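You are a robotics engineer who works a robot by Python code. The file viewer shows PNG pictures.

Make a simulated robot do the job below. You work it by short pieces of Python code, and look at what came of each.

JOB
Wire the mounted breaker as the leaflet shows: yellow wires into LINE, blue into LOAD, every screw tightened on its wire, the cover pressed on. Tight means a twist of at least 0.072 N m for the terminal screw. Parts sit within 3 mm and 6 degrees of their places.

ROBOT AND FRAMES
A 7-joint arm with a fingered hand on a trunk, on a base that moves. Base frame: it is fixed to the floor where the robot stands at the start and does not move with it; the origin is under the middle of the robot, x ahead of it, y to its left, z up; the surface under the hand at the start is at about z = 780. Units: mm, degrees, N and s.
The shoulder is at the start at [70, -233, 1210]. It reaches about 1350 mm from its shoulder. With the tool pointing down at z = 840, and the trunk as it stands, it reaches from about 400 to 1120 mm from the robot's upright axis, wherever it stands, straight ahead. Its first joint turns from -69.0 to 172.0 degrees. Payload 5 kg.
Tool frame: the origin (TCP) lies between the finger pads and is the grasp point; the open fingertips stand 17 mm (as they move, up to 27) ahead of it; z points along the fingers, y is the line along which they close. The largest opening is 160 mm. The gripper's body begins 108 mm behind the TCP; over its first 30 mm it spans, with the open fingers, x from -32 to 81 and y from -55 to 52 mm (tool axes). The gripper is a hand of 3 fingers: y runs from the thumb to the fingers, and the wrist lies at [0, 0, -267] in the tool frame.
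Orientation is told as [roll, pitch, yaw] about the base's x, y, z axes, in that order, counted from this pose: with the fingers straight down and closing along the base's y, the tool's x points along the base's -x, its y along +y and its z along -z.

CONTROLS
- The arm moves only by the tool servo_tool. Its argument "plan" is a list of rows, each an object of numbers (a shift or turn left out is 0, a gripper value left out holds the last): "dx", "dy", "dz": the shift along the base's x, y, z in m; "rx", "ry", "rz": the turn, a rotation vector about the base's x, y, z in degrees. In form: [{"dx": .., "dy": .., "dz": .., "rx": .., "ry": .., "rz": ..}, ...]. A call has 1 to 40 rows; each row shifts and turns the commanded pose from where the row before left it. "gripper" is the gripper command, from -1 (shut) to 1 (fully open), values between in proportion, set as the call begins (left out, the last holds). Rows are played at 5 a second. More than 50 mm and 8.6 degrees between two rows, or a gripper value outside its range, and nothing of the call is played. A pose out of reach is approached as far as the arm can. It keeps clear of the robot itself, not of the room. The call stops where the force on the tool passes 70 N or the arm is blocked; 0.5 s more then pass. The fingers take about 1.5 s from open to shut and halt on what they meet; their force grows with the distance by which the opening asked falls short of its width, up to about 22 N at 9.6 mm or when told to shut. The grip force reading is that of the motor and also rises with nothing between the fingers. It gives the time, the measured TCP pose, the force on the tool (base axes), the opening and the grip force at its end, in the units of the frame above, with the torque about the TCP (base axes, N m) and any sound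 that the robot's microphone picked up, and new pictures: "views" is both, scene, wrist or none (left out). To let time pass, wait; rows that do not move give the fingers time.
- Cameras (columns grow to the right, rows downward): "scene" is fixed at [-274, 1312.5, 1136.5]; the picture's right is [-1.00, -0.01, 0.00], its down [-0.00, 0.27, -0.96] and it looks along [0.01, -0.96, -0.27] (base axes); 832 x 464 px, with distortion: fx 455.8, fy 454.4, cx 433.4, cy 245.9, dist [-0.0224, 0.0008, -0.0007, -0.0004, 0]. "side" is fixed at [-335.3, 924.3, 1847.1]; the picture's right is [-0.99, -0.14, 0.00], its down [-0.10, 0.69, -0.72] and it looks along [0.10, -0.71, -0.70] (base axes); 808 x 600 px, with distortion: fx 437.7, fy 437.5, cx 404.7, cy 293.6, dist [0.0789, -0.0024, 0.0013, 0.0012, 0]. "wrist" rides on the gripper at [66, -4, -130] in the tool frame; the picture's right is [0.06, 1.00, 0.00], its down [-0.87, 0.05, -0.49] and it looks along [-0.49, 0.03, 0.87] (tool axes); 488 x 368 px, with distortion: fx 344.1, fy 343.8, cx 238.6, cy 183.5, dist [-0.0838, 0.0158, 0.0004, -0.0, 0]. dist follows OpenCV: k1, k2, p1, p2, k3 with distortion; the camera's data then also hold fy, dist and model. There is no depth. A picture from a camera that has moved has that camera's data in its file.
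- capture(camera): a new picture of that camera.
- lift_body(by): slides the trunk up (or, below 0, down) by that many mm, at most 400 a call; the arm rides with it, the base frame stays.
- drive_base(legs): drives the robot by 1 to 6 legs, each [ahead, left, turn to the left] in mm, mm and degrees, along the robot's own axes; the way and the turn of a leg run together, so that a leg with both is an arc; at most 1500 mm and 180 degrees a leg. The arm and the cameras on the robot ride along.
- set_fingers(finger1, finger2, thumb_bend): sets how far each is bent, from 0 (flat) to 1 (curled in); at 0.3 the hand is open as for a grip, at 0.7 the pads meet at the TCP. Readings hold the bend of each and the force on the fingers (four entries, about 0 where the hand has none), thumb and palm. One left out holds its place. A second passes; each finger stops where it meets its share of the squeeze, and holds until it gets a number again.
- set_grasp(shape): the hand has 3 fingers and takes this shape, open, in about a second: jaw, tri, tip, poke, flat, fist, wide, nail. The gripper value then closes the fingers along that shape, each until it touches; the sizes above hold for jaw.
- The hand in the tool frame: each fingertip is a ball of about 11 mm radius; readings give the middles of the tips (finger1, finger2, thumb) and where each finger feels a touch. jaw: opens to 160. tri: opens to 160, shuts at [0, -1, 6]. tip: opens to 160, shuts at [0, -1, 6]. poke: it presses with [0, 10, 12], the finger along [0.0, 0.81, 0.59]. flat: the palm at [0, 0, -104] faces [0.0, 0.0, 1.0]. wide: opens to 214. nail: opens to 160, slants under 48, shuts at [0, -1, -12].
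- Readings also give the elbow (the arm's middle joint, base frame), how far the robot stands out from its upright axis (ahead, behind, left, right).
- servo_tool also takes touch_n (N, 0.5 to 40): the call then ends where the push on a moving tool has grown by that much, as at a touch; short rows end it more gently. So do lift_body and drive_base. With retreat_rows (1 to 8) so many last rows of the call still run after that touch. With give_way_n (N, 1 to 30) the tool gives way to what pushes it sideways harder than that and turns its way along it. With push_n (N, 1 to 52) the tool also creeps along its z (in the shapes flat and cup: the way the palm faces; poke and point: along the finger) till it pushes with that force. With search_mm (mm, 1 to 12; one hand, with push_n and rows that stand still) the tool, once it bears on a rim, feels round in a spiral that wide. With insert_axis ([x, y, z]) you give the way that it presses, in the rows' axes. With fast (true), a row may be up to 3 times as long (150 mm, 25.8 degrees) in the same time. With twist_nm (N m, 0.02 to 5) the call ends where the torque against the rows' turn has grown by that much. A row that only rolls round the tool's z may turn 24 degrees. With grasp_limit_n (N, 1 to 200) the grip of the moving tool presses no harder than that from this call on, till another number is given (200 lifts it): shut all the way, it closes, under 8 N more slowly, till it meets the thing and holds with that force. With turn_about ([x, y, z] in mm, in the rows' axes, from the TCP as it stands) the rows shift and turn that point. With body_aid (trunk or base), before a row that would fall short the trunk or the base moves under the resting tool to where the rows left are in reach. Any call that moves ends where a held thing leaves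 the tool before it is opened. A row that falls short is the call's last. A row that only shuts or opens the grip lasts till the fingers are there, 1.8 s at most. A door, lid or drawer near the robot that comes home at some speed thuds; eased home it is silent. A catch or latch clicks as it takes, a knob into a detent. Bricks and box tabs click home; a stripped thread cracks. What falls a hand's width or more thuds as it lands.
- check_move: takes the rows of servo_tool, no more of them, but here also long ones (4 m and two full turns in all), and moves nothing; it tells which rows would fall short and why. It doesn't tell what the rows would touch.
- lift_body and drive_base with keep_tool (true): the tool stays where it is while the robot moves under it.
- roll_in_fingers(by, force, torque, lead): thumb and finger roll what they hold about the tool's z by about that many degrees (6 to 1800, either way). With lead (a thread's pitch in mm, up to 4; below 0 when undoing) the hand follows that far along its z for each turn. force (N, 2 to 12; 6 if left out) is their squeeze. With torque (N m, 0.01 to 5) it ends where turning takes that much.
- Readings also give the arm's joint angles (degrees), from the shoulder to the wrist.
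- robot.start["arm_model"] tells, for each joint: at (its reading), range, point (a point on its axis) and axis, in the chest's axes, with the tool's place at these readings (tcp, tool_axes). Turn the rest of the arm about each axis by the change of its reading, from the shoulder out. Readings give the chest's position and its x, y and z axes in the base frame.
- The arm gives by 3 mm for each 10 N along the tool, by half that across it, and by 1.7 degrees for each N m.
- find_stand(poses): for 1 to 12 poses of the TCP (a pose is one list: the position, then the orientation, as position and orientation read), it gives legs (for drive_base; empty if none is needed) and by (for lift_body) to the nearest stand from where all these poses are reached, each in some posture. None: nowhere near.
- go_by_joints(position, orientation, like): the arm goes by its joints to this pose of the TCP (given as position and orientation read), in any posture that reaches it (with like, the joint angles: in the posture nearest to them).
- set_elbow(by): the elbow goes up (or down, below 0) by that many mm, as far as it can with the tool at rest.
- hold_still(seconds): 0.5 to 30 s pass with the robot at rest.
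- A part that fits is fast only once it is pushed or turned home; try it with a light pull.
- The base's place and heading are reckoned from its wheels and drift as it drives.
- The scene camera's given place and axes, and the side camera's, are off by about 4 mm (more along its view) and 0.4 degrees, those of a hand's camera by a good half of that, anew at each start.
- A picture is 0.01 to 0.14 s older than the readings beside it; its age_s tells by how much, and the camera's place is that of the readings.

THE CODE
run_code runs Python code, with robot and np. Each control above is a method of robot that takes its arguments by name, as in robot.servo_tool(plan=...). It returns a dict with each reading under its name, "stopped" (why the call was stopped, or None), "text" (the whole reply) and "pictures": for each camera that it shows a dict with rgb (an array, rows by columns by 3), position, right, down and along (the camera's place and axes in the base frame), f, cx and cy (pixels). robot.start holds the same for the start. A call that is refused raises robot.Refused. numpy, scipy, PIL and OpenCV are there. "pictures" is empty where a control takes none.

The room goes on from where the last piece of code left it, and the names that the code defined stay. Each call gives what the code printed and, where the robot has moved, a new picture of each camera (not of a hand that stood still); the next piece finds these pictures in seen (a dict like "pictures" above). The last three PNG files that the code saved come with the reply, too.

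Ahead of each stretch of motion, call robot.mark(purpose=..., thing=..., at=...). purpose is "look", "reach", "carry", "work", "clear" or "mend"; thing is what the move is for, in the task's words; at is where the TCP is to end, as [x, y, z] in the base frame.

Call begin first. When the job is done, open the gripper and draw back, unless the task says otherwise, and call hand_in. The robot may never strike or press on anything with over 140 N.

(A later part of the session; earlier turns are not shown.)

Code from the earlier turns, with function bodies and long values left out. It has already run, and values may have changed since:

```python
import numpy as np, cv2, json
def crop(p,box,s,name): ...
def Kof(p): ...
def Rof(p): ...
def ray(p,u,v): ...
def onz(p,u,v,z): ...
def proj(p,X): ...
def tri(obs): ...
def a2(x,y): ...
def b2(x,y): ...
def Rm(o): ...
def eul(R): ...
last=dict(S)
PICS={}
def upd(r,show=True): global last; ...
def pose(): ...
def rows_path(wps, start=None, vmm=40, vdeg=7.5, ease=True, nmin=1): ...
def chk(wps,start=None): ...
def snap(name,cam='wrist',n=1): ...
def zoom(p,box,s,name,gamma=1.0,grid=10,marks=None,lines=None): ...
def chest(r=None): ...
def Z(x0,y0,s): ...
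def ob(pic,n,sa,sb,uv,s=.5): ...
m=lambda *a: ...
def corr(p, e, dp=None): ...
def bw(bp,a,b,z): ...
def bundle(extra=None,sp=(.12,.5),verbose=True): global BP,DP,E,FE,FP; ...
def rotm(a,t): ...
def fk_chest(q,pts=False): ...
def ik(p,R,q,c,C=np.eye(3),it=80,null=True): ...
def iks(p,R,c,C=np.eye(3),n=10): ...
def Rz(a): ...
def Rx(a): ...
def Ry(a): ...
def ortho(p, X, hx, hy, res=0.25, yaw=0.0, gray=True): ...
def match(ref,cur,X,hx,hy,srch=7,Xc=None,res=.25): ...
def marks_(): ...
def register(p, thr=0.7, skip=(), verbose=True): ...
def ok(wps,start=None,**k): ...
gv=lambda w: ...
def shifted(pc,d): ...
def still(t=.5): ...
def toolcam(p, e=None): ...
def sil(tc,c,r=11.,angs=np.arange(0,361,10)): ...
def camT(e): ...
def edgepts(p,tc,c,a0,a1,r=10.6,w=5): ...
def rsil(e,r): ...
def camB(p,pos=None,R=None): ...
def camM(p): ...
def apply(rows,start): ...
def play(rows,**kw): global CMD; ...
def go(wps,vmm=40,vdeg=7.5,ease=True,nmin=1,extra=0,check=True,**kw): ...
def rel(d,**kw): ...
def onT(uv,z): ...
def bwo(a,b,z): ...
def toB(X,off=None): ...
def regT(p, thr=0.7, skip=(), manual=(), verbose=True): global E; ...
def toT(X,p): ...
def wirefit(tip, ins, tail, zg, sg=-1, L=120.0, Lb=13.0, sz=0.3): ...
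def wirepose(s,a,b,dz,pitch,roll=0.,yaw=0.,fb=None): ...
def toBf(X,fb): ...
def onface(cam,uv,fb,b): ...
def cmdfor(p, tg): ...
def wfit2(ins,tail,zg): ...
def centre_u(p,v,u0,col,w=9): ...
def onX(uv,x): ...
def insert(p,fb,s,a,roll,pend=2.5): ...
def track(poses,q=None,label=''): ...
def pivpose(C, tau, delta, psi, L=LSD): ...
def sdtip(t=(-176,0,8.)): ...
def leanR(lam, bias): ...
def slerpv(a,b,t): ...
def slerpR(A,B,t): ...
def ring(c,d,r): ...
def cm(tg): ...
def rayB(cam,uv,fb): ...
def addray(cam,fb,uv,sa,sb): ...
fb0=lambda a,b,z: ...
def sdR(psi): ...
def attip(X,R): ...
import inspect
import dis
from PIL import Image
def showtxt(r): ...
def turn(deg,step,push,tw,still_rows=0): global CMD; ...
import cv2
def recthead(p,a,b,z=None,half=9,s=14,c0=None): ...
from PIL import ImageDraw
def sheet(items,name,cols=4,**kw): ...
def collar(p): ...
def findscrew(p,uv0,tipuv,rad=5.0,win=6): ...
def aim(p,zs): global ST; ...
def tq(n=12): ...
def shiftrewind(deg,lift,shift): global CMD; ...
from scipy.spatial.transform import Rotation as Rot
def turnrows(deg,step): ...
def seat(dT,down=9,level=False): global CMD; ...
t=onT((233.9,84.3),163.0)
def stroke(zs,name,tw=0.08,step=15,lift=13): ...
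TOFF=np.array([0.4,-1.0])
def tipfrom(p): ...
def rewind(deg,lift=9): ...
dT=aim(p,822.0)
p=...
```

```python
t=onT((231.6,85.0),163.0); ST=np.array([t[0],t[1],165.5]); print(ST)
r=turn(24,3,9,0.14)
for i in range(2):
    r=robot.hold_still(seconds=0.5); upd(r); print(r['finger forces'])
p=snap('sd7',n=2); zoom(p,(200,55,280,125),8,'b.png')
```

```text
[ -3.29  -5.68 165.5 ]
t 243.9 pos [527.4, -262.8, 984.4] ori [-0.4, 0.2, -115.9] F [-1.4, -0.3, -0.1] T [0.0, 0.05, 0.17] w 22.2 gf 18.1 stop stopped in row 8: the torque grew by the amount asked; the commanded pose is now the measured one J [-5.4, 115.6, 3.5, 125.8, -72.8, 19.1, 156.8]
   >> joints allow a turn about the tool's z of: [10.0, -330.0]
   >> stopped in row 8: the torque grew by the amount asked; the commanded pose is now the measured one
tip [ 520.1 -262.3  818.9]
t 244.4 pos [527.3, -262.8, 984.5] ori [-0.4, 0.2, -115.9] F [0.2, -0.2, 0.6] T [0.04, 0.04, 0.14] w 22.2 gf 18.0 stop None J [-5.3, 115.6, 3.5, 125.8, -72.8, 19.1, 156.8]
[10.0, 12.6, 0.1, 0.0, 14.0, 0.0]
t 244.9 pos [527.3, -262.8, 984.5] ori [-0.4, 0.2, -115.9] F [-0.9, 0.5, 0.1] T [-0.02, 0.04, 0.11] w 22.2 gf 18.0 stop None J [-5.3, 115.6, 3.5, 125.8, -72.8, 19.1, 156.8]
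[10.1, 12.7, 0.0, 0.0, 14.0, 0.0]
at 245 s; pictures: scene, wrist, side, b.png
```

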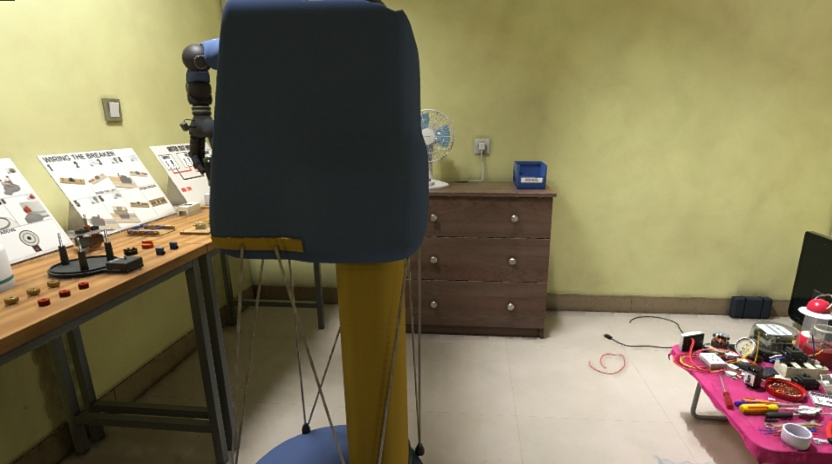

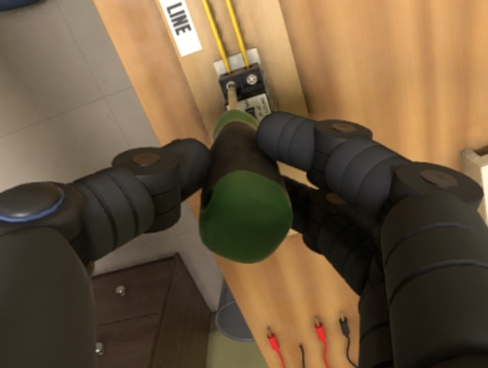

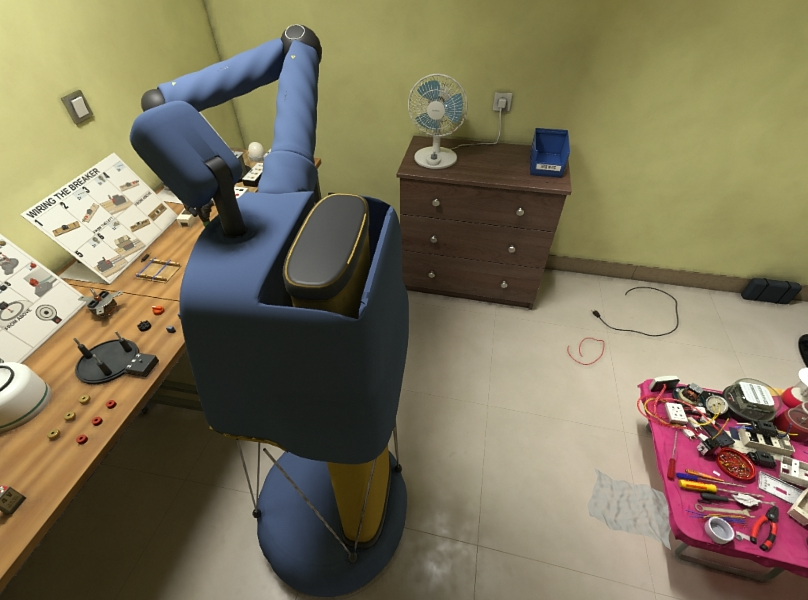

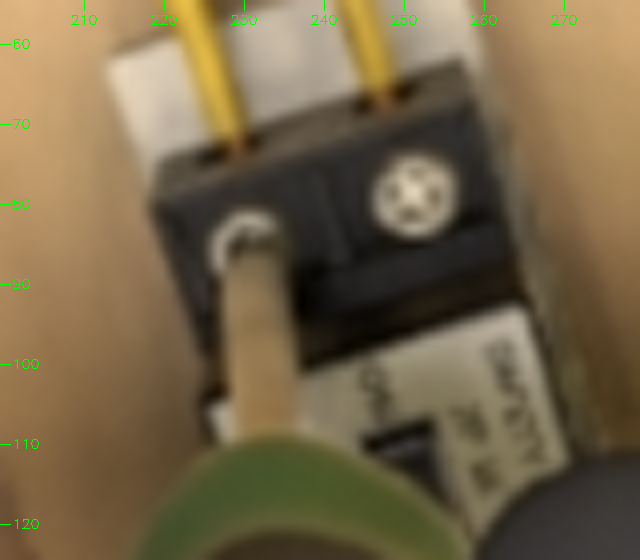

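```python
def topview(p,x0,x1,y0,y1,z,s=2,grid=50,name=None):
    c=camB(p)
    xs=x1-(np.arange(int((x1-x0)*s))+0.5)/s; ys=y1-(np.arange(int((y1-y0)*s))+0.5)/s
    YY,XX=np.meshgrid(ys,xs)
    X=np.stack([XX,YY,np.full_like(XX,z)],-1)
    d=X-np.array(c['position']); w=d@np.array(c['along'])
    x=d@np.array(c['right'])/w; y=d@np.array(c['down'])/w
    k=c['dist']; r2=x*x+y*y; f=1+k[0]*r2+k[1]*r2*r2
    u=c['f']*x*f+c['cx']; v=c['fy']*y*f+c['cy']
    u[(w<=0)|(r2>1.5)]=-10
    im=cv2.remap(p['rgb'],u.astype(np.float32),v.astype(np.float32),cv2.INTER_CUBIC)
    I=Image.fromarray(im); D=ImageDraw.Draw(I)
    for gx in range(int(np.ceil(x0/grid)*grid),int(x1),grid):
        yy=(x1-gx)*s; D.line([(0,yy),(im.shape[1],yy)],fill=(0,255,0),width=1); D.text((2,yy),str(gx),fill=(0,255,0))
    for gy in range(int(np.ceil(y0/grid)*grid),int(y1),grid):
        xx=(y1-gy)*s; D.line([(xx,0),(xx,im.shape[0])],fill=(0,255,0),width=1); D.text((xx+2,2),str(gy),fill=(0,255,0))
    if name: I.save(name)
    return I
topview(PICS['sd6'],350,850,-800,-100,782.3,s=1.4,name='a.png')
print([ (k,np.round(p['tcp']).tolist(),np.round(p['ori']).tolist()) for k,p in PICS.items() if p['rgb'].shape[1]==488][:60])
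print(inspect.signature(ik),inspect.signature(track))
print([(j['range']) for j in robot.start['arm_model']['joints']] if 'joints' in robot.start['arm_model'] else robot.start['arm_model'])
```

```text
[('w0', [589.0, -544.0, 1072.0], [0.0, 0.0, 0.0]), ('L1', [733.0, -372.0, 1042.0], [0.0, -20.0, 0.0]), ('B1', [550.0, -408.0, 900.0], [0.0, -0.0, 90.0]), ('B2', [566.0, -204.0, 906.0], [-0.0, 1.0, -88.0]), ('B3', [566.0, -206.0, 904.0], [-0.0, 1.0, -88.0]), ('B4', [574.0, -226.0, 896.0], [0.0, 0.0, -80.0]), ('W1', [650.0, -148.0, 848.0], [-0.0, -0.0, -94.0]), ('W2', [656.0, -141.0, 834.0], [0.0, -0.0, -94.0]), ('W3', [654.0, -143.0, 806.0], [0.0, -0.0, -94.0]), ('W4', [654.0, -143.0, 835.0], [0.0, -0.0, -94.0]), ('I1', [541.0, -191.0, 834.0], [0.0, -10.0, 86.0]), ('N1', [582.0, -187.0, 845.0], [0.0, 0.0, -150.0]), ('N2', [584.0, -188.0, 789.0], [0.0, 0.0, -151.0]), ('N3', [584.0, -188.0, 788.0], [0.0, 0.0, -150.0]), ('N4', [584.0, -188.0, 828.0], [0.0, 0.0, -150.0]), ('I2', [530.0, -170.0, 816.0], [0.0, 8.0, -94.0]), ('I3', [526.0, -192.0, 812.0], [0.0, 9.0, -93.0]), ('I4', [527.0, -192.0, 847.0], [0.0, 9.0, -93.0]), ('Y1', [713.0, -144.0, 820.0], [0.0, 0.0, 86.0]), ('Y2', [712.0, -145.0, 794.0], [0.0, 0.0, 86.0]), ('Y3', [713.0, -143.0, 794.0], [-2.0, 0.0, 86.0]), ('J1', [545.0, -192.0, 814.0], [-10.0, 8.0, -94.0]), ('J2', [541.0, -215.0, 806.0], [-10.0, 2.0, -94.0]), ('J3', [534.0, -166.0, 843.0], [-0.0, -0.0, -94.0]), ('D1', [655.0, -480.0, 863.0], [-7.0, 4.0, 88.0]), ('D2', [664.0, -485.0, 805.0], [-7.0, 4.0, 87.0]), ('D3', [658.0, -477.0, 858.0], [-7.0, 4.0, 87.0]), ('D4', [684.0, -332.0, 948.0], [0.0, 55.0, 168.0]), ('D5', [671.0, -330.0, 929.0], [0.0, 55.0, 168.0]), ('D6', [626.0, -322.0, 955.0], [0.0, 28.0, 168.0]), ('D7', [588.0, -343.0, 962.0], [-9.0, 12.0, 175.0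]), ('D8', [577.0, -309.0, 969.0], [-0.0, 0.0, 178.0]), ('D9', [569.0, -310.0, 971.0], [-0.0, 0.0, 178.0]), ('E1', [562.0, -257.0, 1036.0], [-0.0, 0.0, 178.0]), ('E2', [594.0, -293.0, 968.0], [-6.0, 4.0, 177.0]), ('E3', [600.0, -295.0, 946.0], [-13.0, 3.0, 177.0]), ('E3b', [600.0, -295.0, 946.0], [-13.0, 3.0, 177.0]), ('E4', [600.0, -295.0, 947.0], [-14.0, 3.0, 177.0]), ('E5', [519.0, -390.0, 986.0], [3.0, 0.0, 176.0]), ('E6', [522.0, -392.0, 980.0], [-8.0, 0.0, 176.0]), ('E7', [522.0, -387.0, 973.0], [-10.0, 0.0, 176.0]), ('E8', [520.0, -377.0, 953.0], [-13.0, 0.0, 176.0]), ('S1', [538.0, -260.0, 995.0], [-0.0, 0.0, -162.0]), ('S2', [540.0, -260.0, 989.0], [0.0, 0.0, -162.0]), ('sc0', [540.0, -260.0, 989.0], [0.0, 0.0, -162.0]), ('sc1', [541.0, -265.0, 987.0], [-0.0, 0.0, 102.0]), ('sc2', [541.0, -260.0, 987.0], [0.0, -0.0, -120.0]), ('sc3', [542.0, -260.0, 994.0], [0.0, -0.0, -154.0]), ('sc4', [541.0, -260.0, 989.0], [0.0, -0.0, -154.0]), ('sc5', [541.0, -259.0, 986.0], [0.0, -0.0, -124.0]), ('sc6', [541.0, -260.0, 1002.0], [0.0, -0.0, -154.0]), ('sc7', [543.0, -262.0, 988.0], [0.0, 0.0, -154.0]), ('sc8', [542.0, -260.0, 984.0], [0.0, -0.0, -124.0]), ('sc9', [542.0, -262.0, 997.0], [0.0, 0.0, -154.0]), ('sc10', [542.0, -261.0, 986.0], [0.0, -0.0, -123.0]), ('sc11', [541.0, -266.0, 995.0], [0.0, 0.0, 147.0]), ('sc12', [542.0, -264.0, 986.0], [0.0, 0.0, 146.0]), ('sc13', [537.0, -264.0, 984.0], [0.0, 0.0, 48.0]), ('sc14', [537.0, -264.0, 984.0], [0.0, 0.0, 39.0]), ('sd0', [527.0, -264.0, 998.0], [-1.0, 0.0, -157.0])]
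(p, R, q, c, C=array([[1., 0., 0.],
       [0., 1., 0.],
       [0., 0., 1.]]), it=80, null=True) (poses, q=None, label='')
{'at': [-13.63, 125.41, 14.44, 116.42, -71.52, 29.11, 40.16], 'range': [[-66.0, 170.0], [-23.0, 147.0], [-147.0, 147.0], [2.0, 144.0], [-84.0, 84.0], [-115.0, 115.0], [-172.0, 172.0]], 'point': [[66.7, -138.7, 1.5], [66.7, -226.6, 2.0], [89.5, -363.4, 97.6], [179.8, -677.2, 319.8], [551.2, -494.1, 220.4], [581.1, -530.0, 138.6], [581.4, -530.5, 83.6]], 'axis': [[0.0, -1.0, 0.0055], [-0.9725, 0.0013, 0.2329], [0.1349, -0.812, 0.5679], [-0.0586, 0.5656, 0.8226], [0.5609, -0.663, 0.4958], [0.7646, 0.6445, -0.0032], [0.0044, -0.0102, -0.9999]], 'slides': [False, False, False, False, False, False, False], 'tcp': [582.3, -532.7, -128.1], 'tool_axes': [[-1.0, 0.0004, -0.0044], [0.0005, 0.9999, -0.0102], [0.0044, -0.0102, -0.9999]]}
at 245 s; pictures: a.png
```

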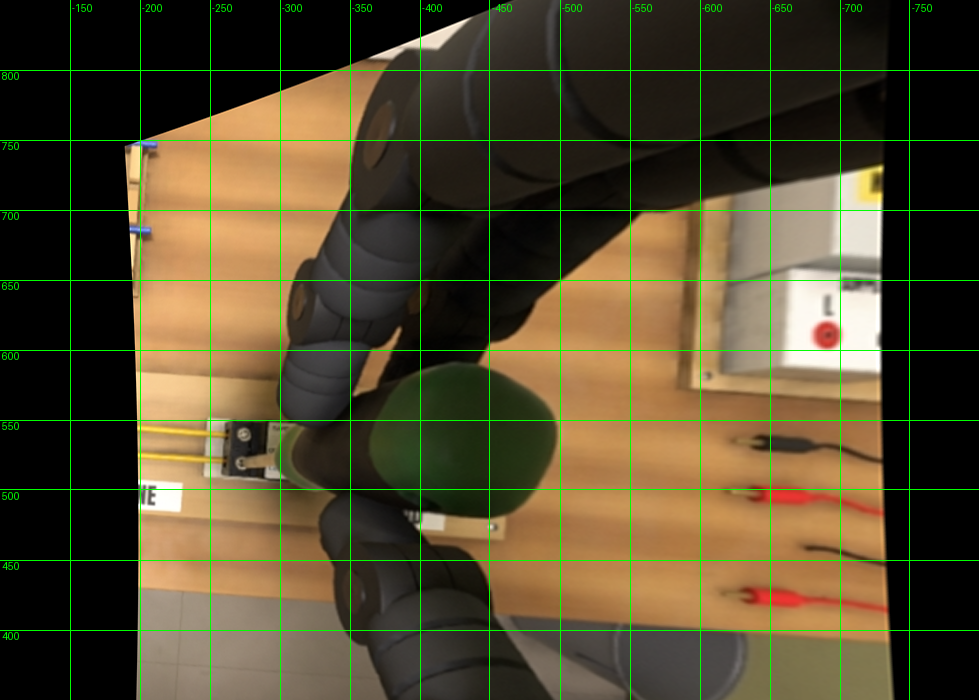

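```python
print(Rz(90).round(2), Ry(-76).round(2))
def layR(head,tilt,roll):
    return Rz(head)@Ry(-(90-tilt))@Rm([0,0,180])@Rz(-roll)
RL=layR(-4,14,17); print(RL.round(2), eul(RL))
GC=np.array([-2.5,1.5,5.5]); ST=np.array([-3.3,-6.5,165.5])
def smooth(s): s=np.clip(s,0,1); return s*s*(3-2*s)
def mkrows(poses,start):
    rows=[];p0,R0=start
    for p,R in poses:
        v=np.degrees(Rot.from_matrix(R@R0.T).as_rotvec()); d=(p-p0)*1e-3
        rows.append(dict(dx=float(d[0]),dy=float(d[1]),dz=float(d[2]),rx=float(v[0]),ry=float(v[1]),rz=float(v[2]))); p0,R0=p,R
    return rows
def rowstat(rows):
    return (round(max(np.linalg.norm([r.get(k,0) for k in ('dx','dy','dz')]) for r in rows)*1e3,1), round(max(np.linalg.norm([r.get(k,0) for k in ('rx','ry','rz')]) for r in rows),1), len(rows))
CMD=pose()
P0,R0=CMD
G0=P0+R0@GC
GL=np.array([441.0,-522.0,850.0])
poses=[(P0+[0,0,10],R0),(P0+[0,0,25],R0),(P0+[0,0,40],R0)]
N=24
for i in range(1,N+1):
    s=i/N
    e=s-np.sin(2*np.pi*s)/(2*np.pi)*0.6
    yaw=-115.9+(176+115.9)*np.clip(e/0.85,0,1)
    pit=76*smooth((s-0.35)/0.65)
    R=Rz(-4)@Ry(-pit)@Rz(4)@Rm([0,0,yaw])@Rz(-17*smooth((s-0.6)/0.4))
    g=G0+(GL-G0)*smooth(s/0.9)
    g[2]=G0[2]+55+(GL[2]-G0[2]-55)*smooth((s-0.45)/0.55)
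    poses.append((g-R@GC,R))
for p,R in poses: print(np.round(p),np.round(p+R@ST),np.round(p+R@np.array([0,0,-267.])))
rows=mkrows(poses,CMD); print(rowstat(rows))
print(robot.check_move(plan=rows+[dict(dz=-0.05)])['text'])
print(track(poses+[(poses[-1][0]-[0,0,50],poses[-1][1])]))
```

```text
[[ 0. -1.  0.]
 [ 1.  0.  0.]
 [ 0.  0.  1.]] [[ 0.24 -0.   -0.97]
 [ 0.    1.   -0.  ]
 [ 0.97  0.    0.24]]
[[ 0.25  0.    0.97]
 [ 0.28 -0.96 -0.07]
 [ 0.93  0.28 -0.24]] [  49.54   68.11 -132.35]
[ 527. -263.  994.] [ 519. -262.  829.] [ 529. -264. 1261.]
[ 527. -263. 1010.] [ 519. -262.  844.] [ 529. -264. 1276.]
[ 527. -263. 1024.] [ 519. -262.  859.] [ 529. -264. 1291.]
[ 530. -268. 1040.] [ 533. -261.  874.] [ 528. -269. 1306.]
[ 528. -272. 1040.] [ 531. -265.  874.] [ 526. -273. 1306.]
[ 526. -279. 1040.] [ 528. -271.  874.] [ 524. -280. 1306.]
[ 523. -288. 1040.] [ 523. -280.  874.] [ 521. -290. 1306.]
[ 518. -300. 1040.] [ 517. -292.  874.] [ 517. -301. 1306.]
[ 514. -313. 1040.] [ 511. -305.  874.] [ 513. -314. 1306.]
[ 508. -327. 1040.] [ 503. -320.  874.] [ 508. -329. 1306.]
[ 502. -343. 1040.] [ 495. -338.  874.] [ 502. -345. 1306.]
[ 495. -359. 1040.] [ 488. -357.  874.] [ 495. -361. 1306.]
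[ 488. -377. 1039.] [ 486. -378.  874.] [ 479. -377. 1306.]
[ 481. -395. 1039.] [ 490. -400.  874.] [ 457. -394. 1305.]
[ 474. -414. 1035.] [ 498. -422.  871.] [ 428. -410. 1298.]
[ 467. -432. 1025.] [ 510. -443.  865.] [ 396. -426. 1282.]
[ 461. -450. 1011.] [ 524. -462.  858.] [ 361. -441. 1258.]
[ 456. -466.  994.] [ 539. -479.  851.] [ 326. -455. 1227.]
[ 451. -481.  974.] [ 554. -494.  845.] [ 292. -468. 1189.]
[ 447. -495.  954.] [ 566. -506.  840.] [ 262. -480. 1146.]
[ 443. -506.  933.] [ 576. -515.  835.] [ 236. -489. 1101.]
[ 440. -514.  913.] [ 584. -524.  831.] [ 215. -497. 1055.]
[ 438. -520.  894.] [ 589. -531.  827.] [ 199. -502. 1011.]
[ 436. -524.  877.] [ 593. -534.  824.] [ 188. -505.  973.]
[ 436. -524.  864.] [ 596. -535.  822.] [ 181. -505.  943.]
[ 436. -524.  855.] [ 597. -534.  820.] [ 178. -505.  923.]
[ 436. -524.  852.] [ 598. -534.  820.] [ 177. -505.  916.]
(np.float64(24.9), np.float64(110.1), 27)
would fall short: row 4, 5, 6, 7, 8, 9, 10, 11 (row 4: joint 5, 7 at its end (1 is at the shoulder); short by 13.0 mm and 92.0 degrees; another posture of the arm reaches the last pose; with body_aid the robot looks for a place from which the rows are in reach)
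fingertips at the last pose, as now bent (base frame): [[435.0, -537.0, 781.0], [439.0, -507.0, 782.0], [445.0, -529.0, 821.0]]
 [ 527. -263.  994.] [1. 0. 0.] [ -4. 124.  -4. 126. -63.  23. 158.] 0.0 14
 [ 527. -263. 1010.] [1. 0. 0.] [ -3. 125.  -4. 126. -63.  24. 157.] 0.0 15
 [ 527. -263. 1024.] [1. 0. 0.] [ -2. 126.  -3. 125. -64.  26. 157.] 0.0 15
 [ 530. -268. 1040.] [   1.    0. -110.] [ -6. 109.  17. 125. -84.  19. 172.] 499.8 0
 [ 528. -272. 1040.] [   1.    0. -104.] [ -6. 109.  18. 125. -84.  18. 172.] 472.6 0
 [ 526. -279. 1040.] [  1.   0. -96.] [ -4. 109.  15. 124. -84.  19. 172.] 427.5 0
 [ 523. -288. 1040.] [  1.   0. -87.] [ -1. 109.  12. 124. -84.  19. 172.] 371.1 0
 [ 518. -300. 1040.] [  1.   0. -76.] [  3. 109.   8. 123. -84.  20. 172.] 302.4 0
 [ 514. -313. 1040.] [  1.   0. -63.] [  6. 109.   3. 122. -84.  20. 172.] 219.6 0
 [ 508. -327. 1040.] [  1.   0. -47.] [  9. 110.  -2. 121. -84.  21. 172.] 120.6 0
 [ 502. -343. 1040.] [  1.   0. -30.] [ 10. 118. -10. 120. -76.  25. 172.] 10.4 0
 [ 495. -359. 1040.] [  1.   0. -10.] [  8. 127. -18. 120. -64.  28. 154.] 0.0 18
 [ 488. -377. 1039.] [ 0. -2. 11.] [ 11. 127. -22. 120. -62.  27. 131.] 0.0 20
 [ 481. -395. 1039.] [-3. -4. 33.] [ 17. 127. -27. 120. -61.  24. 107.] 0.0 20
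 [ 474. -414. 1035.] [-8. -5. 56.] [ 24. 126. -33. 121. -59.  21.  82.] 0.0 21
 [ 467. -432. 1025.] [-15.  -2.  79.] [ 34. 124. -41. 122. -57.  16.  57.] 0.0 22
 [ 461. -450. 1011.] [-21.   6. 100.] [ 46. 123. -52. 123. -55.  11.  31.] 0.0 21
 [ 456. -466.  994.] [-24.  17. 118.] [ 59. 124. -64. 124. -51.   7.   4.] 0.0 20
 [ 451. -481.  974.] [-21.  30. 137.] [ 71. 126. -76. 124. -46.   3. -22.] 0.0 20
 [ 447. -495.  954.] [-12.  43. 157.] [ 78. 128. -86. 124. -37.   1. -48.] 0.0 19
 [ 443. -506.  933.] [   6.   51. -178.] [ 77. 130. -94. 123. -23.   2. -71.] 0.0 17
 [ 440. -514.  913.] [  13.   57. -169.] [  71.  130. -102.  122.   -4.    3.  -78.] 0.0 17
 [ 438. -520.  894.] [  21.   62. -161.] [  60.  127. -107.  120.   18.    4.  -81.] 0.0 20
 [ 436. -524.  877.] [  31.   65. -151.] [  44.  120. -108.  117.   41.    3.  -81.] 0.0 27
 [ 436. -524.  864.] [  41.   67. -141.] [  41.  117. -111.  115.   51.    3.  -84.] 0.0 29
 [ 436. -524.  855.] [  48.   68. -134.] [  45.  115. -115.  114.   53.    3.  -87.] 0.0 30
 [ 436. -524.  852.] [  51.   68. -132.] [  46.  115. -117.  114.   54.    4.  -88.] 0.0 30
 [ 436. -524.  802.] [  51.   68. -132.] [  46.  109. -121.  110.   60.    2.  -88.] 0.0 24
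[  45.87  108.75 -121.3   109.63   60.11    2.25  -87.9 ]
at 245 s; pictures: scene, wrist, side
```

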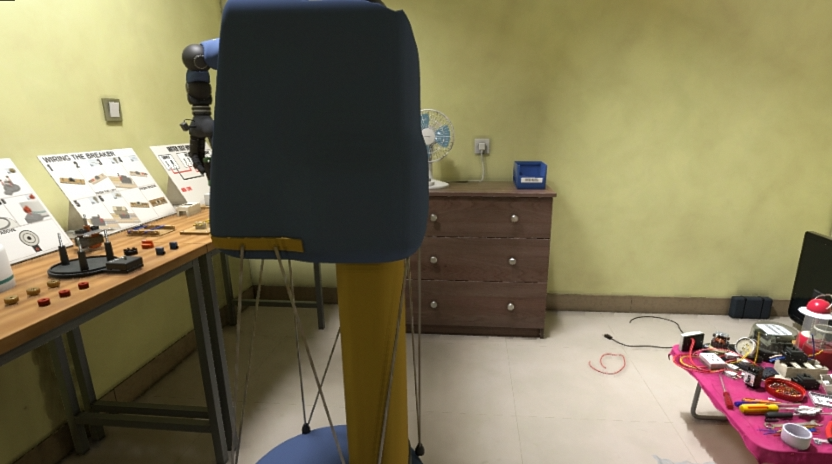

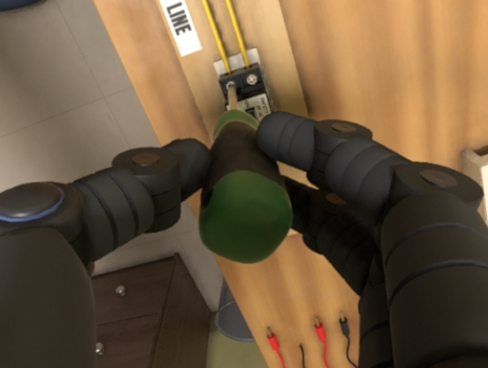

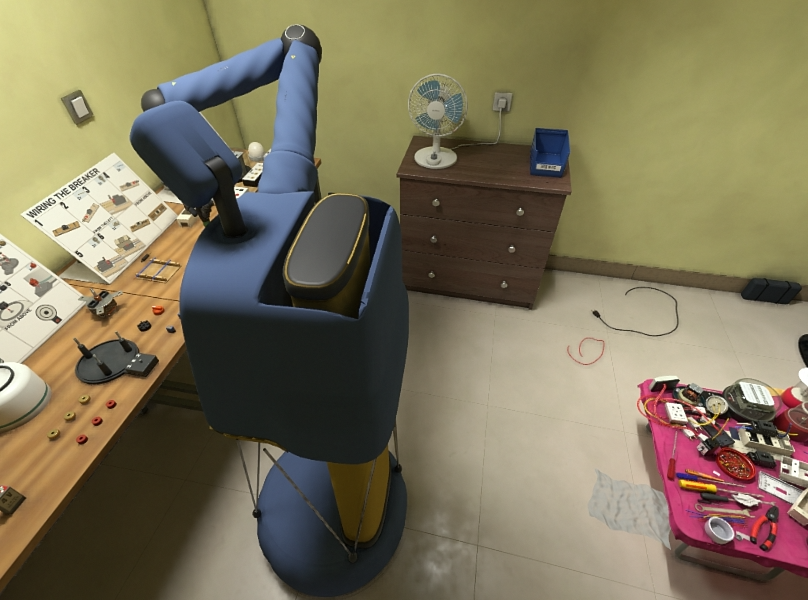

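```python
R0=np.diag([-1.,1,-1])
import types
dep={}
def names(co):
    s=set()
    for ins in dis.get_instructions(co):
        if ins.opname in('LOAD_GLOBAL','LOAD_NAME'): s.add(ins.argval)
    for c in co.co_consts:
        if isinstance(c,types.CodeType): s|=names(c)
    return s
G_=globals()
for k,f in list(G_.items()):
    if isinstance(f,types.FunctionType) and f.__globals__ is G_:
        for n in names(f.__code__):
            if n in G_ and not callable(G_[n]) and not isinstance(G_[n],types.ModuleType):
                dep.setdefault(n,[]).append(k)
for n,v in sorted(dep.items()): print(n,v[:8])
print(eul(Rm([1,2,30])), Rm([0,0,0]))
```

```text
B1c ['marks_']
B2c ['marks_']
BF ['insert']
BP ['bundle', 'match']
BP0 ['marks_', 'register', 'bwo', 'wirepose', 'toB', 'regT', 'fb', 'fb0']
CMD ['go', 'play', 'rel', 'cmdfor', 'insert', 'turn', 'seat', 'shiftrewind']
DP ['bundle']
E ['bundle', 'register', 'toolcam']
EP ['rsil']
ET ['camM']
FE ['bundle']
FE0 ['bundle']
FE_0 ['marks_']
FP ['bundle']
FREE ['bundle']
GC ['sdR']
GP ['pivpose']
H ['leanR']
JA ['fk_chest']
JP ['fk_chest']
JR ['ik']
LOG ['upd']
MK ['register', 'regT']
OBS ['ob', 'bundle']
OFF ['register', 'bwo', 'toB', 'regT']
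PC0 ['camT']
PICS ['snap', 'bundle', 'sheet']
R0 ['Rm', 'eul']
RAYS ['addray']
RC0 ['camT']
ST ['sdR', 'attip', 'turn', 'seat', 'aim', 'shiftrewind']
SZ ['recthead']
TC ['camB', 'onT', 'wirefit', 'wfit2', 'onX', 'ring', 'aim']
TCP0 ['fk_chest']
TOFF ['tipfrom']
TR0 ['fk_chest']
WDIR ['wirepose']
WTIP ['wirepose']
ZH ['wirepose']
half ['iks']
last ['pose', 'snap', 'chest', 'track', 'stroke']
mid ['ik', 'iks']
q0 ['fk_chest']
ref ['cm']
rng ['iks']
robot ['go', 'chk', 'snap', 'ok', 'still', 'play', 'turn', 'seat']
sc ['b2']
sd ['a2']
w0 ['camT']
[ 1.  2. 30.] [[-1.  0.  0.]
 [ 0.  1.  0.]
 [ 0.  0. -1.]]
at 245 s; pictures: none, as the robot has not moved
```

```python
def laypath(GL,head=-4,tilt=14,roll=17,n=24,yaw0=-115.9):
    Pa,Ra=CMD; Ga=Pa+Ra@GC
    poses=[(Pa+[0,0,8],Ra),(Pa+[0,0,24],Ra),(Pa+[0,0,42],Ra)]
    for i in range(1,n+1):
        s=i/n
        e=s-np.sin(2*np.pi*s)/(2*np.pi)*0.6
        yaw=yaw0+(180+head-yaw0)*np.clip(e/0.85,0,1)
        pit=(90-tilt)*smooth((s-0.35)/0.65)
        R=Rz(head)@Ry(-pit)@Rz(-head)@Rm([0,0,yaw])@Rz(-roll*smooth((s-0.6)/0.4))
        g=Ga+(GL-Ga)*smooth(s/0.9)
        g[2]=Ga[2]+55+(GL[2]-Ga[2]-55)*smooth((s-0.45)/0.55)
        poses.append((g-R@GC,R))
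    return poses
CMD=pose()
poses=laypath(np.array([441.0,-522.0,860.0]))
rows=mkrows(poses,CMD); print(rowstat(rows))
print(robot.check_move(plan=rows+[dict(dz=-0.06)])['text'])
for p_,R_ in poses[::2]: print(np.round(p_),np.round(p_+R_@ST),np.round(p_+R_@np.array([0,0,-267.])))
q=track(poses[::2]+[(poses[-1][0]-[0,0,60],poses[-1][1])])
print(layR(-4,14,17).round(2))
```

```text
(np.float64(23.5), np.float64(23.5), 27)
would fall short: row 23, 24, 25, 26, 27, 28 (row 23: joint 5, 7 at its end (1 is at the shoulder); short by 17.0 mm and 6.0 degrees; another posture of the arm reaches the last pose; with body_aid the robot looks for a place from which the rows are in reach)
fingertips at the last pose, as now bent (base frame): [[445.0, -532.0, 819.0], [438.0, -544.0, 792.0], [440.0, -499.0, 795.0]]
[ 527. -263.  992.] [ 519. -262.  827.] [ 529. -264. 1259.]
[ 527. -263. 1026.] [ 519. -262.  861.] [ 529. -264. 1293.]
[ 525. -269. 1039.] [ 517. -271.  874.] [ 525. -269. 1306.]
[ 518. -286. 1039.] [ 512. -290.  874.] [ 518. -286. 1306.]
[ 509. -312. 1039.] [ 504. -318.  874.] [ 509. -312. 1306.]
[ 498. -345. 1039.] [ 497. -352.  874.] [ 498. -345. 1306.]
[ 487. -382. 1039.] [ 498. -388.  874.] [ 476. -381. 1306.]
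[ 476. -418. 1035.] [ 513. -421.  874.] [ 428. -415. 1298.]
[ 465. -451. 1014.] [ 533. -451.  863.] [ 364. -444. 1261.]
[ 454. -479.  980.] [ 554. -479.  848.] [ 296. -468. 1195.]
[ 445. -501.  940.] [ 571. -504.  833.] [ 238. -487. 1109.]
[ 439. -516.  903.] [ 585. -520.  825.] [ 200. -499. 1021.]
[ 437. -520.  874.] [ 593. -525.  820.] [ 182. -502.  954.]
[ 436. -520.  863.] [ 596. -525.  818.] [ 178. -501.  928.]
 [ 527. -263.  992.] [  -0.    0. -116.] [ -4. 124.  -4. 126. -63.  22. 158.] 0.0 14
 [ 527. -263. 1026.] [  -0.    0. -116.] [ -2. 126.  -3. 125. -64.  26. 157.] 0.0 15
 [ 525. -269. 1039.] [   0.    0. -104.] [ -0. 127.  -5. 125. -63.  27. 144.] 0.0 19
 [ 518. -286. 1039.] [  0.   0. -87.] [  2. 128.  -8. 125. -62.  27. 125.] 0.0 19
 [ 509. -312. 1039.] [  0.   0. -63.] [  4. 128. -12. 123. -62.  27.  98.] 0.0 19
 [ 498. -345. 1039.] [  0.   0. -30.] [  7. 128. -17. 121. -62.  28.  60.] 0.0 19
 [ 487. -382. 1039.] [-1. -2. 11.] [ 12. 128. -23. 120. -62.  26.  15.] 0.0 19
 [ 476. -418. 1035.] [-9. -5. 56.] [ 24. 125. -33. 121. -59.  21. -34.] 0.0 22
 [ 465. -451. 1014.] [-22.   6. 100.] [ 46. 123. -51. 123. -55.  12. -85.] 0.0 21
 [ 454. -479.  980.] [-22.  30. 137.] [  65.  126.  -73.  124.  -42.    5. -137.] 0.0 20
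 [ 445. -501.  940.] [   5.   51. -178.] [  27.  132.  -84.  124.   18.    3. -172.] 14.2 0
 [ 439. -516.  903.] [  20.   62. -161.] [ -22.  125.  -80.  118.   76.   -8. -172.] 47.2 0
 [ 437. -520.  874.] [  40.   67. -142.] [ -26.  116.  -77.  114.   84.  -10. -172.] 114.0 0
 [ 436. -520.  863.] [  50.   68. -132.] [ -21.  112.  -79.  112.   84.   -9. -172.] 138.3 0
 [ 436. -520.  803.] [  50.   68. -132.] [ -28.  106.  -72.  108.   84.  -10. -172.] 145.1 0
[[ 0.25  0.    0.97]
 [ 0.28 -0.96 -0.07]
 [ 0.93  0.28 -0.24]]
at 245 s; pictures: scene, wrist, side
```

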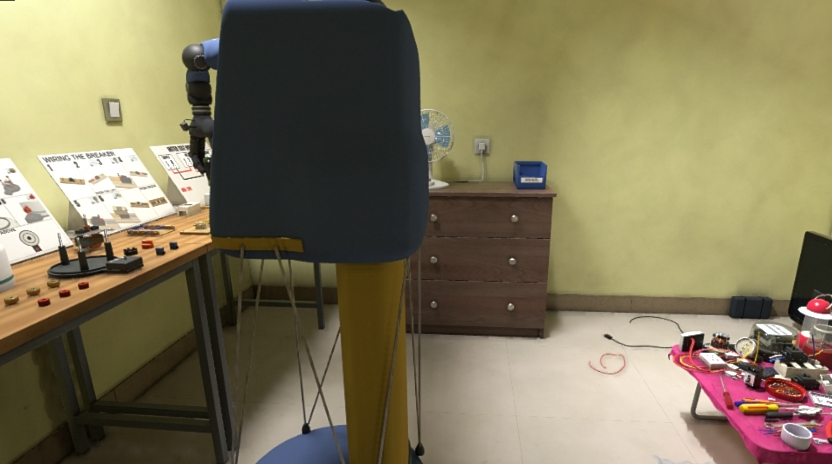

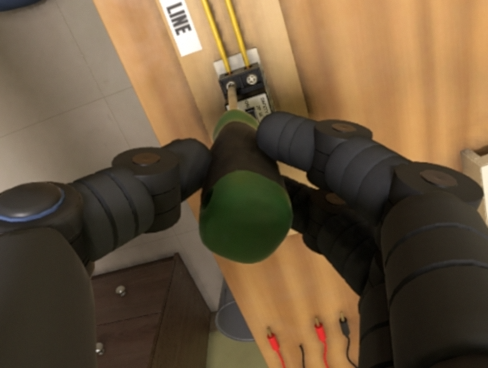

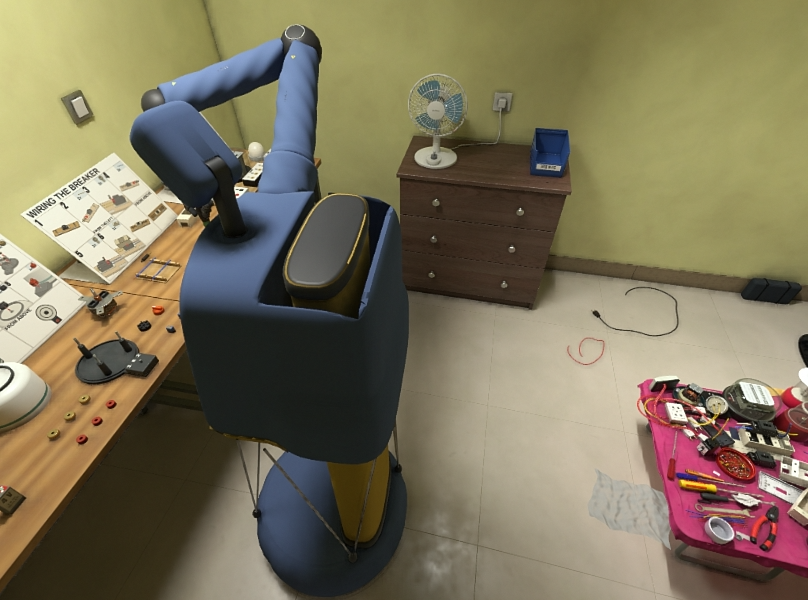

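```python
def laypath(GL,head=-90,tilt=18,roll=17,n=18,yaw0=-115.9,zup=60):
    Pa,Ra=CMD; Ga=Pa+Ra@GC
    poses=[(Pa+[0,0,8],Ra),(Pa+[0,0,26],Ra),(Pa+[0,0,46],Ra)]
    for i in range(1,n+1):
        s=i/n
        e=s-np.sin(2*np.pi*s)/(2*np.pi)*0.6
        yaw=yaw0+(180+head-yaw0)*np.clip(e/0.85,0,1)
        pit=(90-tilt)*smooth((s-0.25)/0.75)
        R=Rz(head)@Ry(-pit)@Rz(-head)@Rm([0,0,yaw])@Rz(-roll*smooth((s-0.6)/0.4))
        g=Ga+(GL-Ga)*smooth(s/0.85)
        g[2]=Ga[2]+zup+(GL[2]-Ga[2]-zup)*smooth((s-0.35)/0.65)
        poses.append((g-R@GC,R))
    return poses
for head,GL in [(-90,[642.0,-380.0,865.0]),(-80,[635.0,-380.0,865.0])]:
    poses=laypath(np.array(GL),head=head)
    rows=mkrows(poses,CMD); print(rowstat(rows))
    print(robot.check_move(plan=rows+[dict(dz=-0.065)])['text'])
    for p_,R_ in poses[::2]: print(np.round(p_),np.round(p_+R_@ST),np.round(p_+R_@np.array([0,0,-267.])))
    q=track(poses[::2]+[(poses[-1][0]-[0,0,65],poses[-1][1])])
```

```text
(np.float64(25.2), np.float64(22.6), 21)
would fall short: row 18, 19, 20, 21, 22 (row 18: joint 2, 5 at its end (1 is at the shoulder); short by 14.0 mm and 6.0 degrees; another posture of the arm reaches the last pose; with body_aid the robot looks for a place from which the rows are in reach)
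fingertips at the last pose, as now bent (base frame): [[632.0, -386.0, 819.0], [620.0, -379.0, 793.0], [665.0, -377.0, 795.0]]
[ 527. -263.  992.] [ 519. -262.  827.] [ 529. -264. 1259.]
[ 527. -263. 1030.] [ 519. -262.  865.] [ 529. -264. 1297.]
[ 532. -268. 1044.] [ 525. -270.  879.] [ 532. -268. 1311.]
[ 545. -283. 1044.] [ 539. -287.  879.] [ 545. -283. 1311.]
[ 564. -303. 1044.] [ 560. -317.  879.] [ 564. -292. 1311.]
[ 586. -326. 1035.] [ 587. -368.  874.] [ 586. -271. 1296.]
[ 609. -348. 1004.] [ 615. -425.  857.] [ 609. -231. 1244.]
[ 629. -365.  961.] [ 636. -475.  838.] [ 629. -186. 1160.]
[ 641. -374.  917.] [ 648. -511.  823.] [ 641. -151. 1063.]
[ 644. -376.  883.] [ 650. -527.  815.] [ 644. -129.  984.]
[ 644. -375.  869.] [ 649. -531.  813.] [ 644. -121.  951.]
 [ 527. -263.  992.] [  -0.    0. -116.] [ -4. 124.  -4. 126. -63.  22. 158.] 0.0 14
 [ 527. -263. 1030.] [  -0.    0. -116.] [ -2. 126.  -3. 125. -64.  26. 157.] 0.0 15
 [ 532. -268. 1044.] [   0.    0. -104.] [ -1. 128.  -4. 124. -63.  28. 144.] 0.0 19
 [ 545. -283. 1044.] [  0.   0. -85.] [ -3. 128.  -4. 122. -63.  28. 123.] 0.0 19
 [ 564. -303. 1044.] [ -1.  -2. -55.] [ -6. 129.  -3. 119. -63.  27.  92.] 0.0 18
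 [ 586. -326. 1035.] [-12.  -3. -16.] [-12. 131.   1. 118. -66.  19.  55.] 0.0 16
 [ 609. -348. 1004.] [-24.  11.  24.] [-23. 135.   6. 119. -70.   6.  18.] 0.0 12
 [ 629. -365.  961.] [-19.  38.  60.] [-37. 140.  11. 119. -75.  -6. -11.] 0.0 7
 [ 641. -374.  917.] [ 11.  56. 103.] [-52. 147.  13. 116. -83. -14. -29.] 0.3 0
 [ 644. -376.  883.] [ 30.  64. 123.] [-63. 147.  13. 113. -84. -17. -24.] 114.5 0
 [ 644. -375.  869.] [ 42.  65. 135.] [-66. 147.  12. 112. -84. -16. -23.] 160.6 0
 [ 644. -375.  804.] [ 42.  65. 135.] [-66. 147.  13. 107. -84. -18. -21.] 128.1 0
(np.float64(24.9), np.float64(23.6), 21)
would fall short: row 18, 19, 20, 21, 22 (row 18: joint 2, 5 at its end (1 is at the shoulder); short by 4.0 mm and 2.0 degrees; another posture of the arm reaches the last pose; with body_aid the robot looks for a place from which the rows are in reach)
fingertips at the last pose, as now bent (base frame): [[627.0, -388.0, 819.0], [613.0, -382.0, 793.0], [658.0, -374.0, 795.0]]
[ 527. -263.  992.] [ 519. -262.  827.] [ 529. -264. 1259.]
[ 527. -263. 1030.] [ 519. -262.  865.] [ 529. -264. 1297.]
[ 532. -268. 1044.] [ 525. -270.  879.] [ 532. -268. 1311.]
[ 544. -283. 1044.] [ 538. -287.  879.] [ 544. -283. 1311.]
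[ 561. -303. 1044.] [ 560. -317.  879.] [ 559. -292. 1311.]
[ 582. -327. 1035.] [ 590. -367.  874.] [ 572. -272. 1296.]
[ 604. -348. 1004.] [ 622. -423.  857.] [ 583. -233. 1244.]
[ 622. -365.  961.] [ 649. -472.  838.] [ 591. -189. 1160.]
[ 634. -374.  917.] [ 664. -507.  823.] [ 595. -154. 1063.]
[ 636. -375.  883.] [ 668. -523.  815.] [ 593. -132.  984.]
[ 636. -375.  869.] [ 669. -528.  813.] [ 592. -125.  951.]
 [ 527. -263.  992.] [  -0.    0. -116.] [ -4. 124.  -4. 126. -63.  22. 158.] 0.0 14
 [ 527. -263. 1030.] [  -0.    0. -116.] [ -2. 126.  -3. 125. -64.  26. 157.] 0.0 15
 [ 532. -268. 1044.] [   0.    0. -103.] [ -1. 128.  -4. 124. -63.  28. 144.] 0.0 19
 [ 544. -283. 1044.] [  0.   0. -83.] [ -2. 128.  -4. 122. -63.  28. 122.] 0.0 19
 [ 561. -303. 1044.] [ -1.  -2. -52.] [ -5. 129.  -3. 120. -63.  26.  89.] 0.0 18
 [ 582. -327. 1035.] [-11.  -4. -11.] [-10. 130.  -0. 120. -65.  17.  50.] 0.0 17
 [ 604. -348. 1004.] [-24.  10.  31.] [-19. 132.   4. 122. -68.   2.  12.] 0.0 15
 [ 622. -365.  961.] [-20.  38.  69.] [-33. 137.   8. 124. -73. -14. -17.] 0.0 10
 [ 634. -374.  917.] [ 11.  56. 113.] [-49. 145.  10. 122. -80. -24. -32.] 0.0 2
 [ 636. -375.  883.] [ 30.  64. 133.] [-61. 147.  11. 120. -84. -27. -23.] 97.9 0
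 [ 636. -375.  869.] [ 42.  65. 145.] [-66. 147.  10. 118. -84. -27. -20.] 163.8 0
 [ 636. -375.  804.] [ 42.  65. 145.] [-66. 147.  11. 113. -84. -29. -18.] 123.9 0
at 245 s; pictures: scene, wrist, side
```

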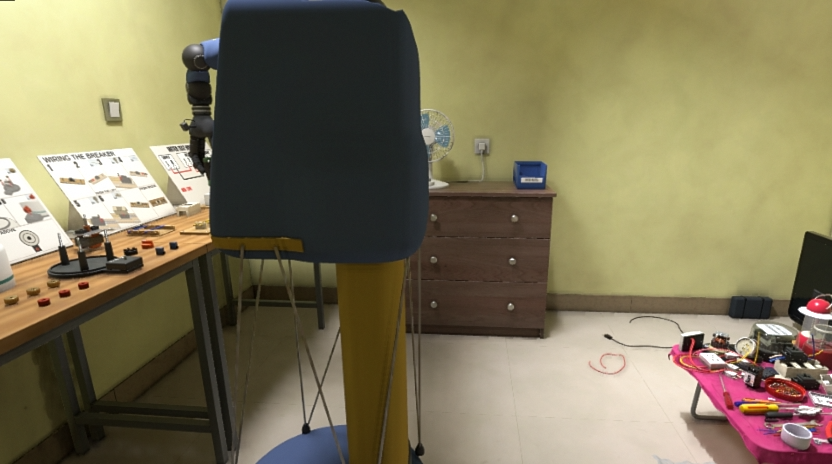

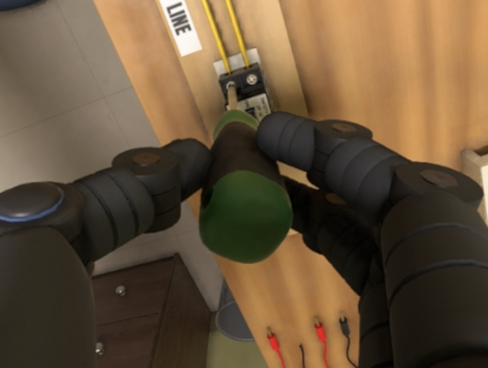

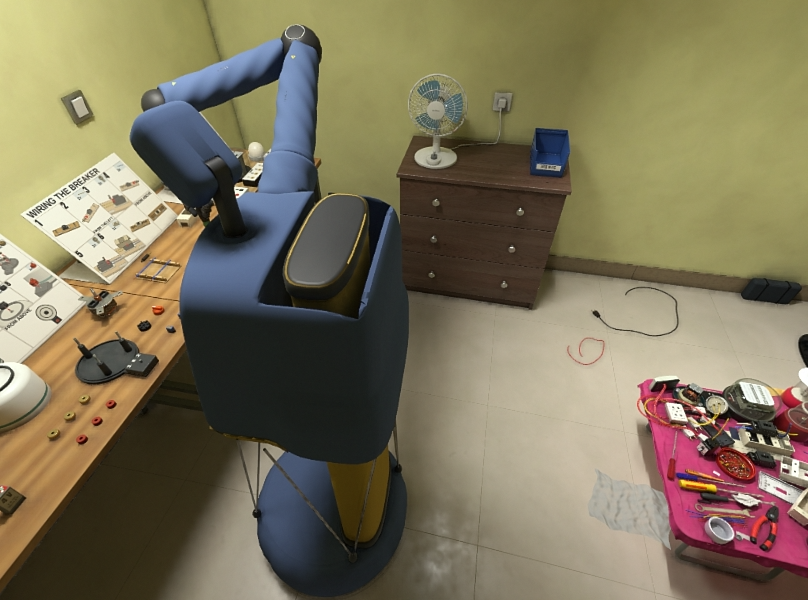

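```python
def laypath2(GL,head,tilt,roll,n=18,zup=60,lag=0.0):
    Pa,Ra=CMD; Ga=Pa+Ra@GC
    RL=layR(head,tilt,roll)
    poses=[(Pa+[0,0,8],Ra),(Pa+[0,0,26],Ra),(Pa+[0,0,46],Ra)]
    # swing (tool z) and twist apart
    za,zb=Ra[:,2],RL[:,2]; ax=np.cross(za,zb); ang=np.arctan2(np.linalg.norm(ax),za@zb); ax/=np.linalg.norm(ax)
    Sw=Rot.from_rotvec(ax*ang).as_matrix()
    M=(Sw@Ra).T@RL; tw=np.degrees(np.arctan2(M[1,0],M[0,0]))
    for i in range(1,n+1):
        s=i/n
        R=Rot.from_rotvec(ax*ang*smooth(s)).as_matrix()@Ra@Rz(tw*smooth((s-lag)/(1-lag)))
        g=Ga+(GL-Ga)*smooth(s/0.85)
        g[2]=Ga[2]+zup+(GL[2]-Ga[2]-zup)*smooth((s-0.15)/0.85)
        poses.append((g-R@GC,R))
    return poses,tw
for head,GL in [(-4,[441.0,-522.0,865.0]),(-15,[445.0,-515.0,865.0])]:
  for lag in (0.3,):
    poses,tw=laypath2(np.array(GL),head,14,17,lag=lag)
    rows=mkrows(poses,CMD); print(head,tw,rowstat(rows))
    print(robot.check_move(plan=rows+[dict(dz=-0.065)])['text'])
    q=track(poses[::2]+[(poses[-1][0]-[0,0,65],poses[-1][1])])
```

```text
-4 50.838624494924865 (np.float64(30.9), np.float64(8.5), 21)
every row is in reach
fingertips at the last pose, as now bent (base frame): [[446.0, -532.0, 820.0], [439.0, -544.0, 793.0], [441.0, -499.0, 795.0]]
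 [ 527. -263.  992.] [  -0.    0. -116.] [ -4. 124.  -4. 126. -63.  22. 158.] 0.0 14
 [ 527. -263. 1030.] [  -0.    0. -116.] [ -2. 126.  -3. 125. -64.  26. 157.] 0.0 15
 [ 523. -275. 1044.] [   2.    1. -116.] [  3. 126.  -7. 126. -63.  26. 156.] 0.0 16
 [ 512. -306. 1041.] [   9.    4. -116.] [ 15. 124. -17. 128. -61.  20. 152.] 0.0 16
 [ 496. -350. 1023.] [  18.    8. -115.] [ 34. 121. -36. 130. -57.  11. 146.] 0.0 14
 [ 478. -400.  995.] [  28.   14. -118.] [ 55. 123. -60. 131. -48.   2. 140.] 0.0 13
 [ 462. -448.  962.] [  38.   25. -123.] [ 71. 128. -82. 129. -33.  -1. 135.] 0.0 15
 [ 447. -488.  928.] [  44.   39. -127.] [ 74. 131. -99. 125. -11.   1. 135.] 0.0 16
 [ 438. -514.  898.] [  48.   53. -130.] [  68.  128. -110.  120.   15.    5.  142.] 0.0 19
 [ 436. -519.  876.] [  49.   64. -131.] [  64.  123. -118.  117.   34.    7.  150.] 0.0 22
 [ 436. -520.  868.] [  50.   68. -132.] [  65.  122. -122.  116.   38.    7.  153.] 0.0 19
 [ 436. -520.  803.] [  50.   68. -132.] [  58.  112. -127.  111.   53.    5.  154.] 0.0 18
-15 61.88765099727677 (np.float64(30.1), np.float64(9.4), 21)
every row is in reach
fingertips at the last pose, as now bent (base frame): [[447.0, -526.0, 819.0], [438.0, -537.0, 792.0], [449.0, -492.0, 795.0]]
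 [ 527. -263.  992.] [  -0.    0. -116.] [ -4. 124.  -4. 126. -63.  22. 158.] 0.0 14
 [ 527. -263. 1030.] [  -0.    0. -116.] [ -2. 126.  -3. 125. -64.  26. 157.] 0.0 15
 [ 523. -274. 1044.] [   2.    1. -116.] [  3. 126.  -6. 126. -63.  25. 156.] 0.0 16
 [ 512. -305. 1041.] [   9.    2. -116.] [ 13. 124. -15. 129. -61.  18. 153.] 0.0 15
 [ 497. -347. 1023.] [  19.    4. -116.] [ 30. 122. -32. 132. -58.   7. 148.] 0.0 12
 [ 481. -395.  995.] [  30.    9. -120.] [ 50. 123. -56. 134. -49.  -4. 144.] 0.0 10
 [ 465. -442.  962.] [  40.   20. -127.] [ 65. 127. -79. 133. -32. -13. 140.] 0.0 11
 [ 452. -481.  928.] [  47.   35. -133.] [ 71. 130. -98. 130.  -8. -14. 138.] 0.0 14
 [ 443. -506.  898.] [  50.   51. -138.] [  64.  127. -110.  126.   20.  -11.  142.] 0.0 18
 [ 441. -512.  876.] [  50.   63. -141.] [  58.  121. -117.  123.   41.  -10.  149.] 0.0 21
 [ 441. -512.  868.] [  50.   68. -143.] [  56.  118. -120.  122.   49.  -10.  152.] 0.0 20
 [ 441. -512.  803.] [  50.   68. -143.] [  50.  109. -124.  117.   61.  -11.  152.] 0.0 20
at 245 s; pictures: scene, wrist, side
```

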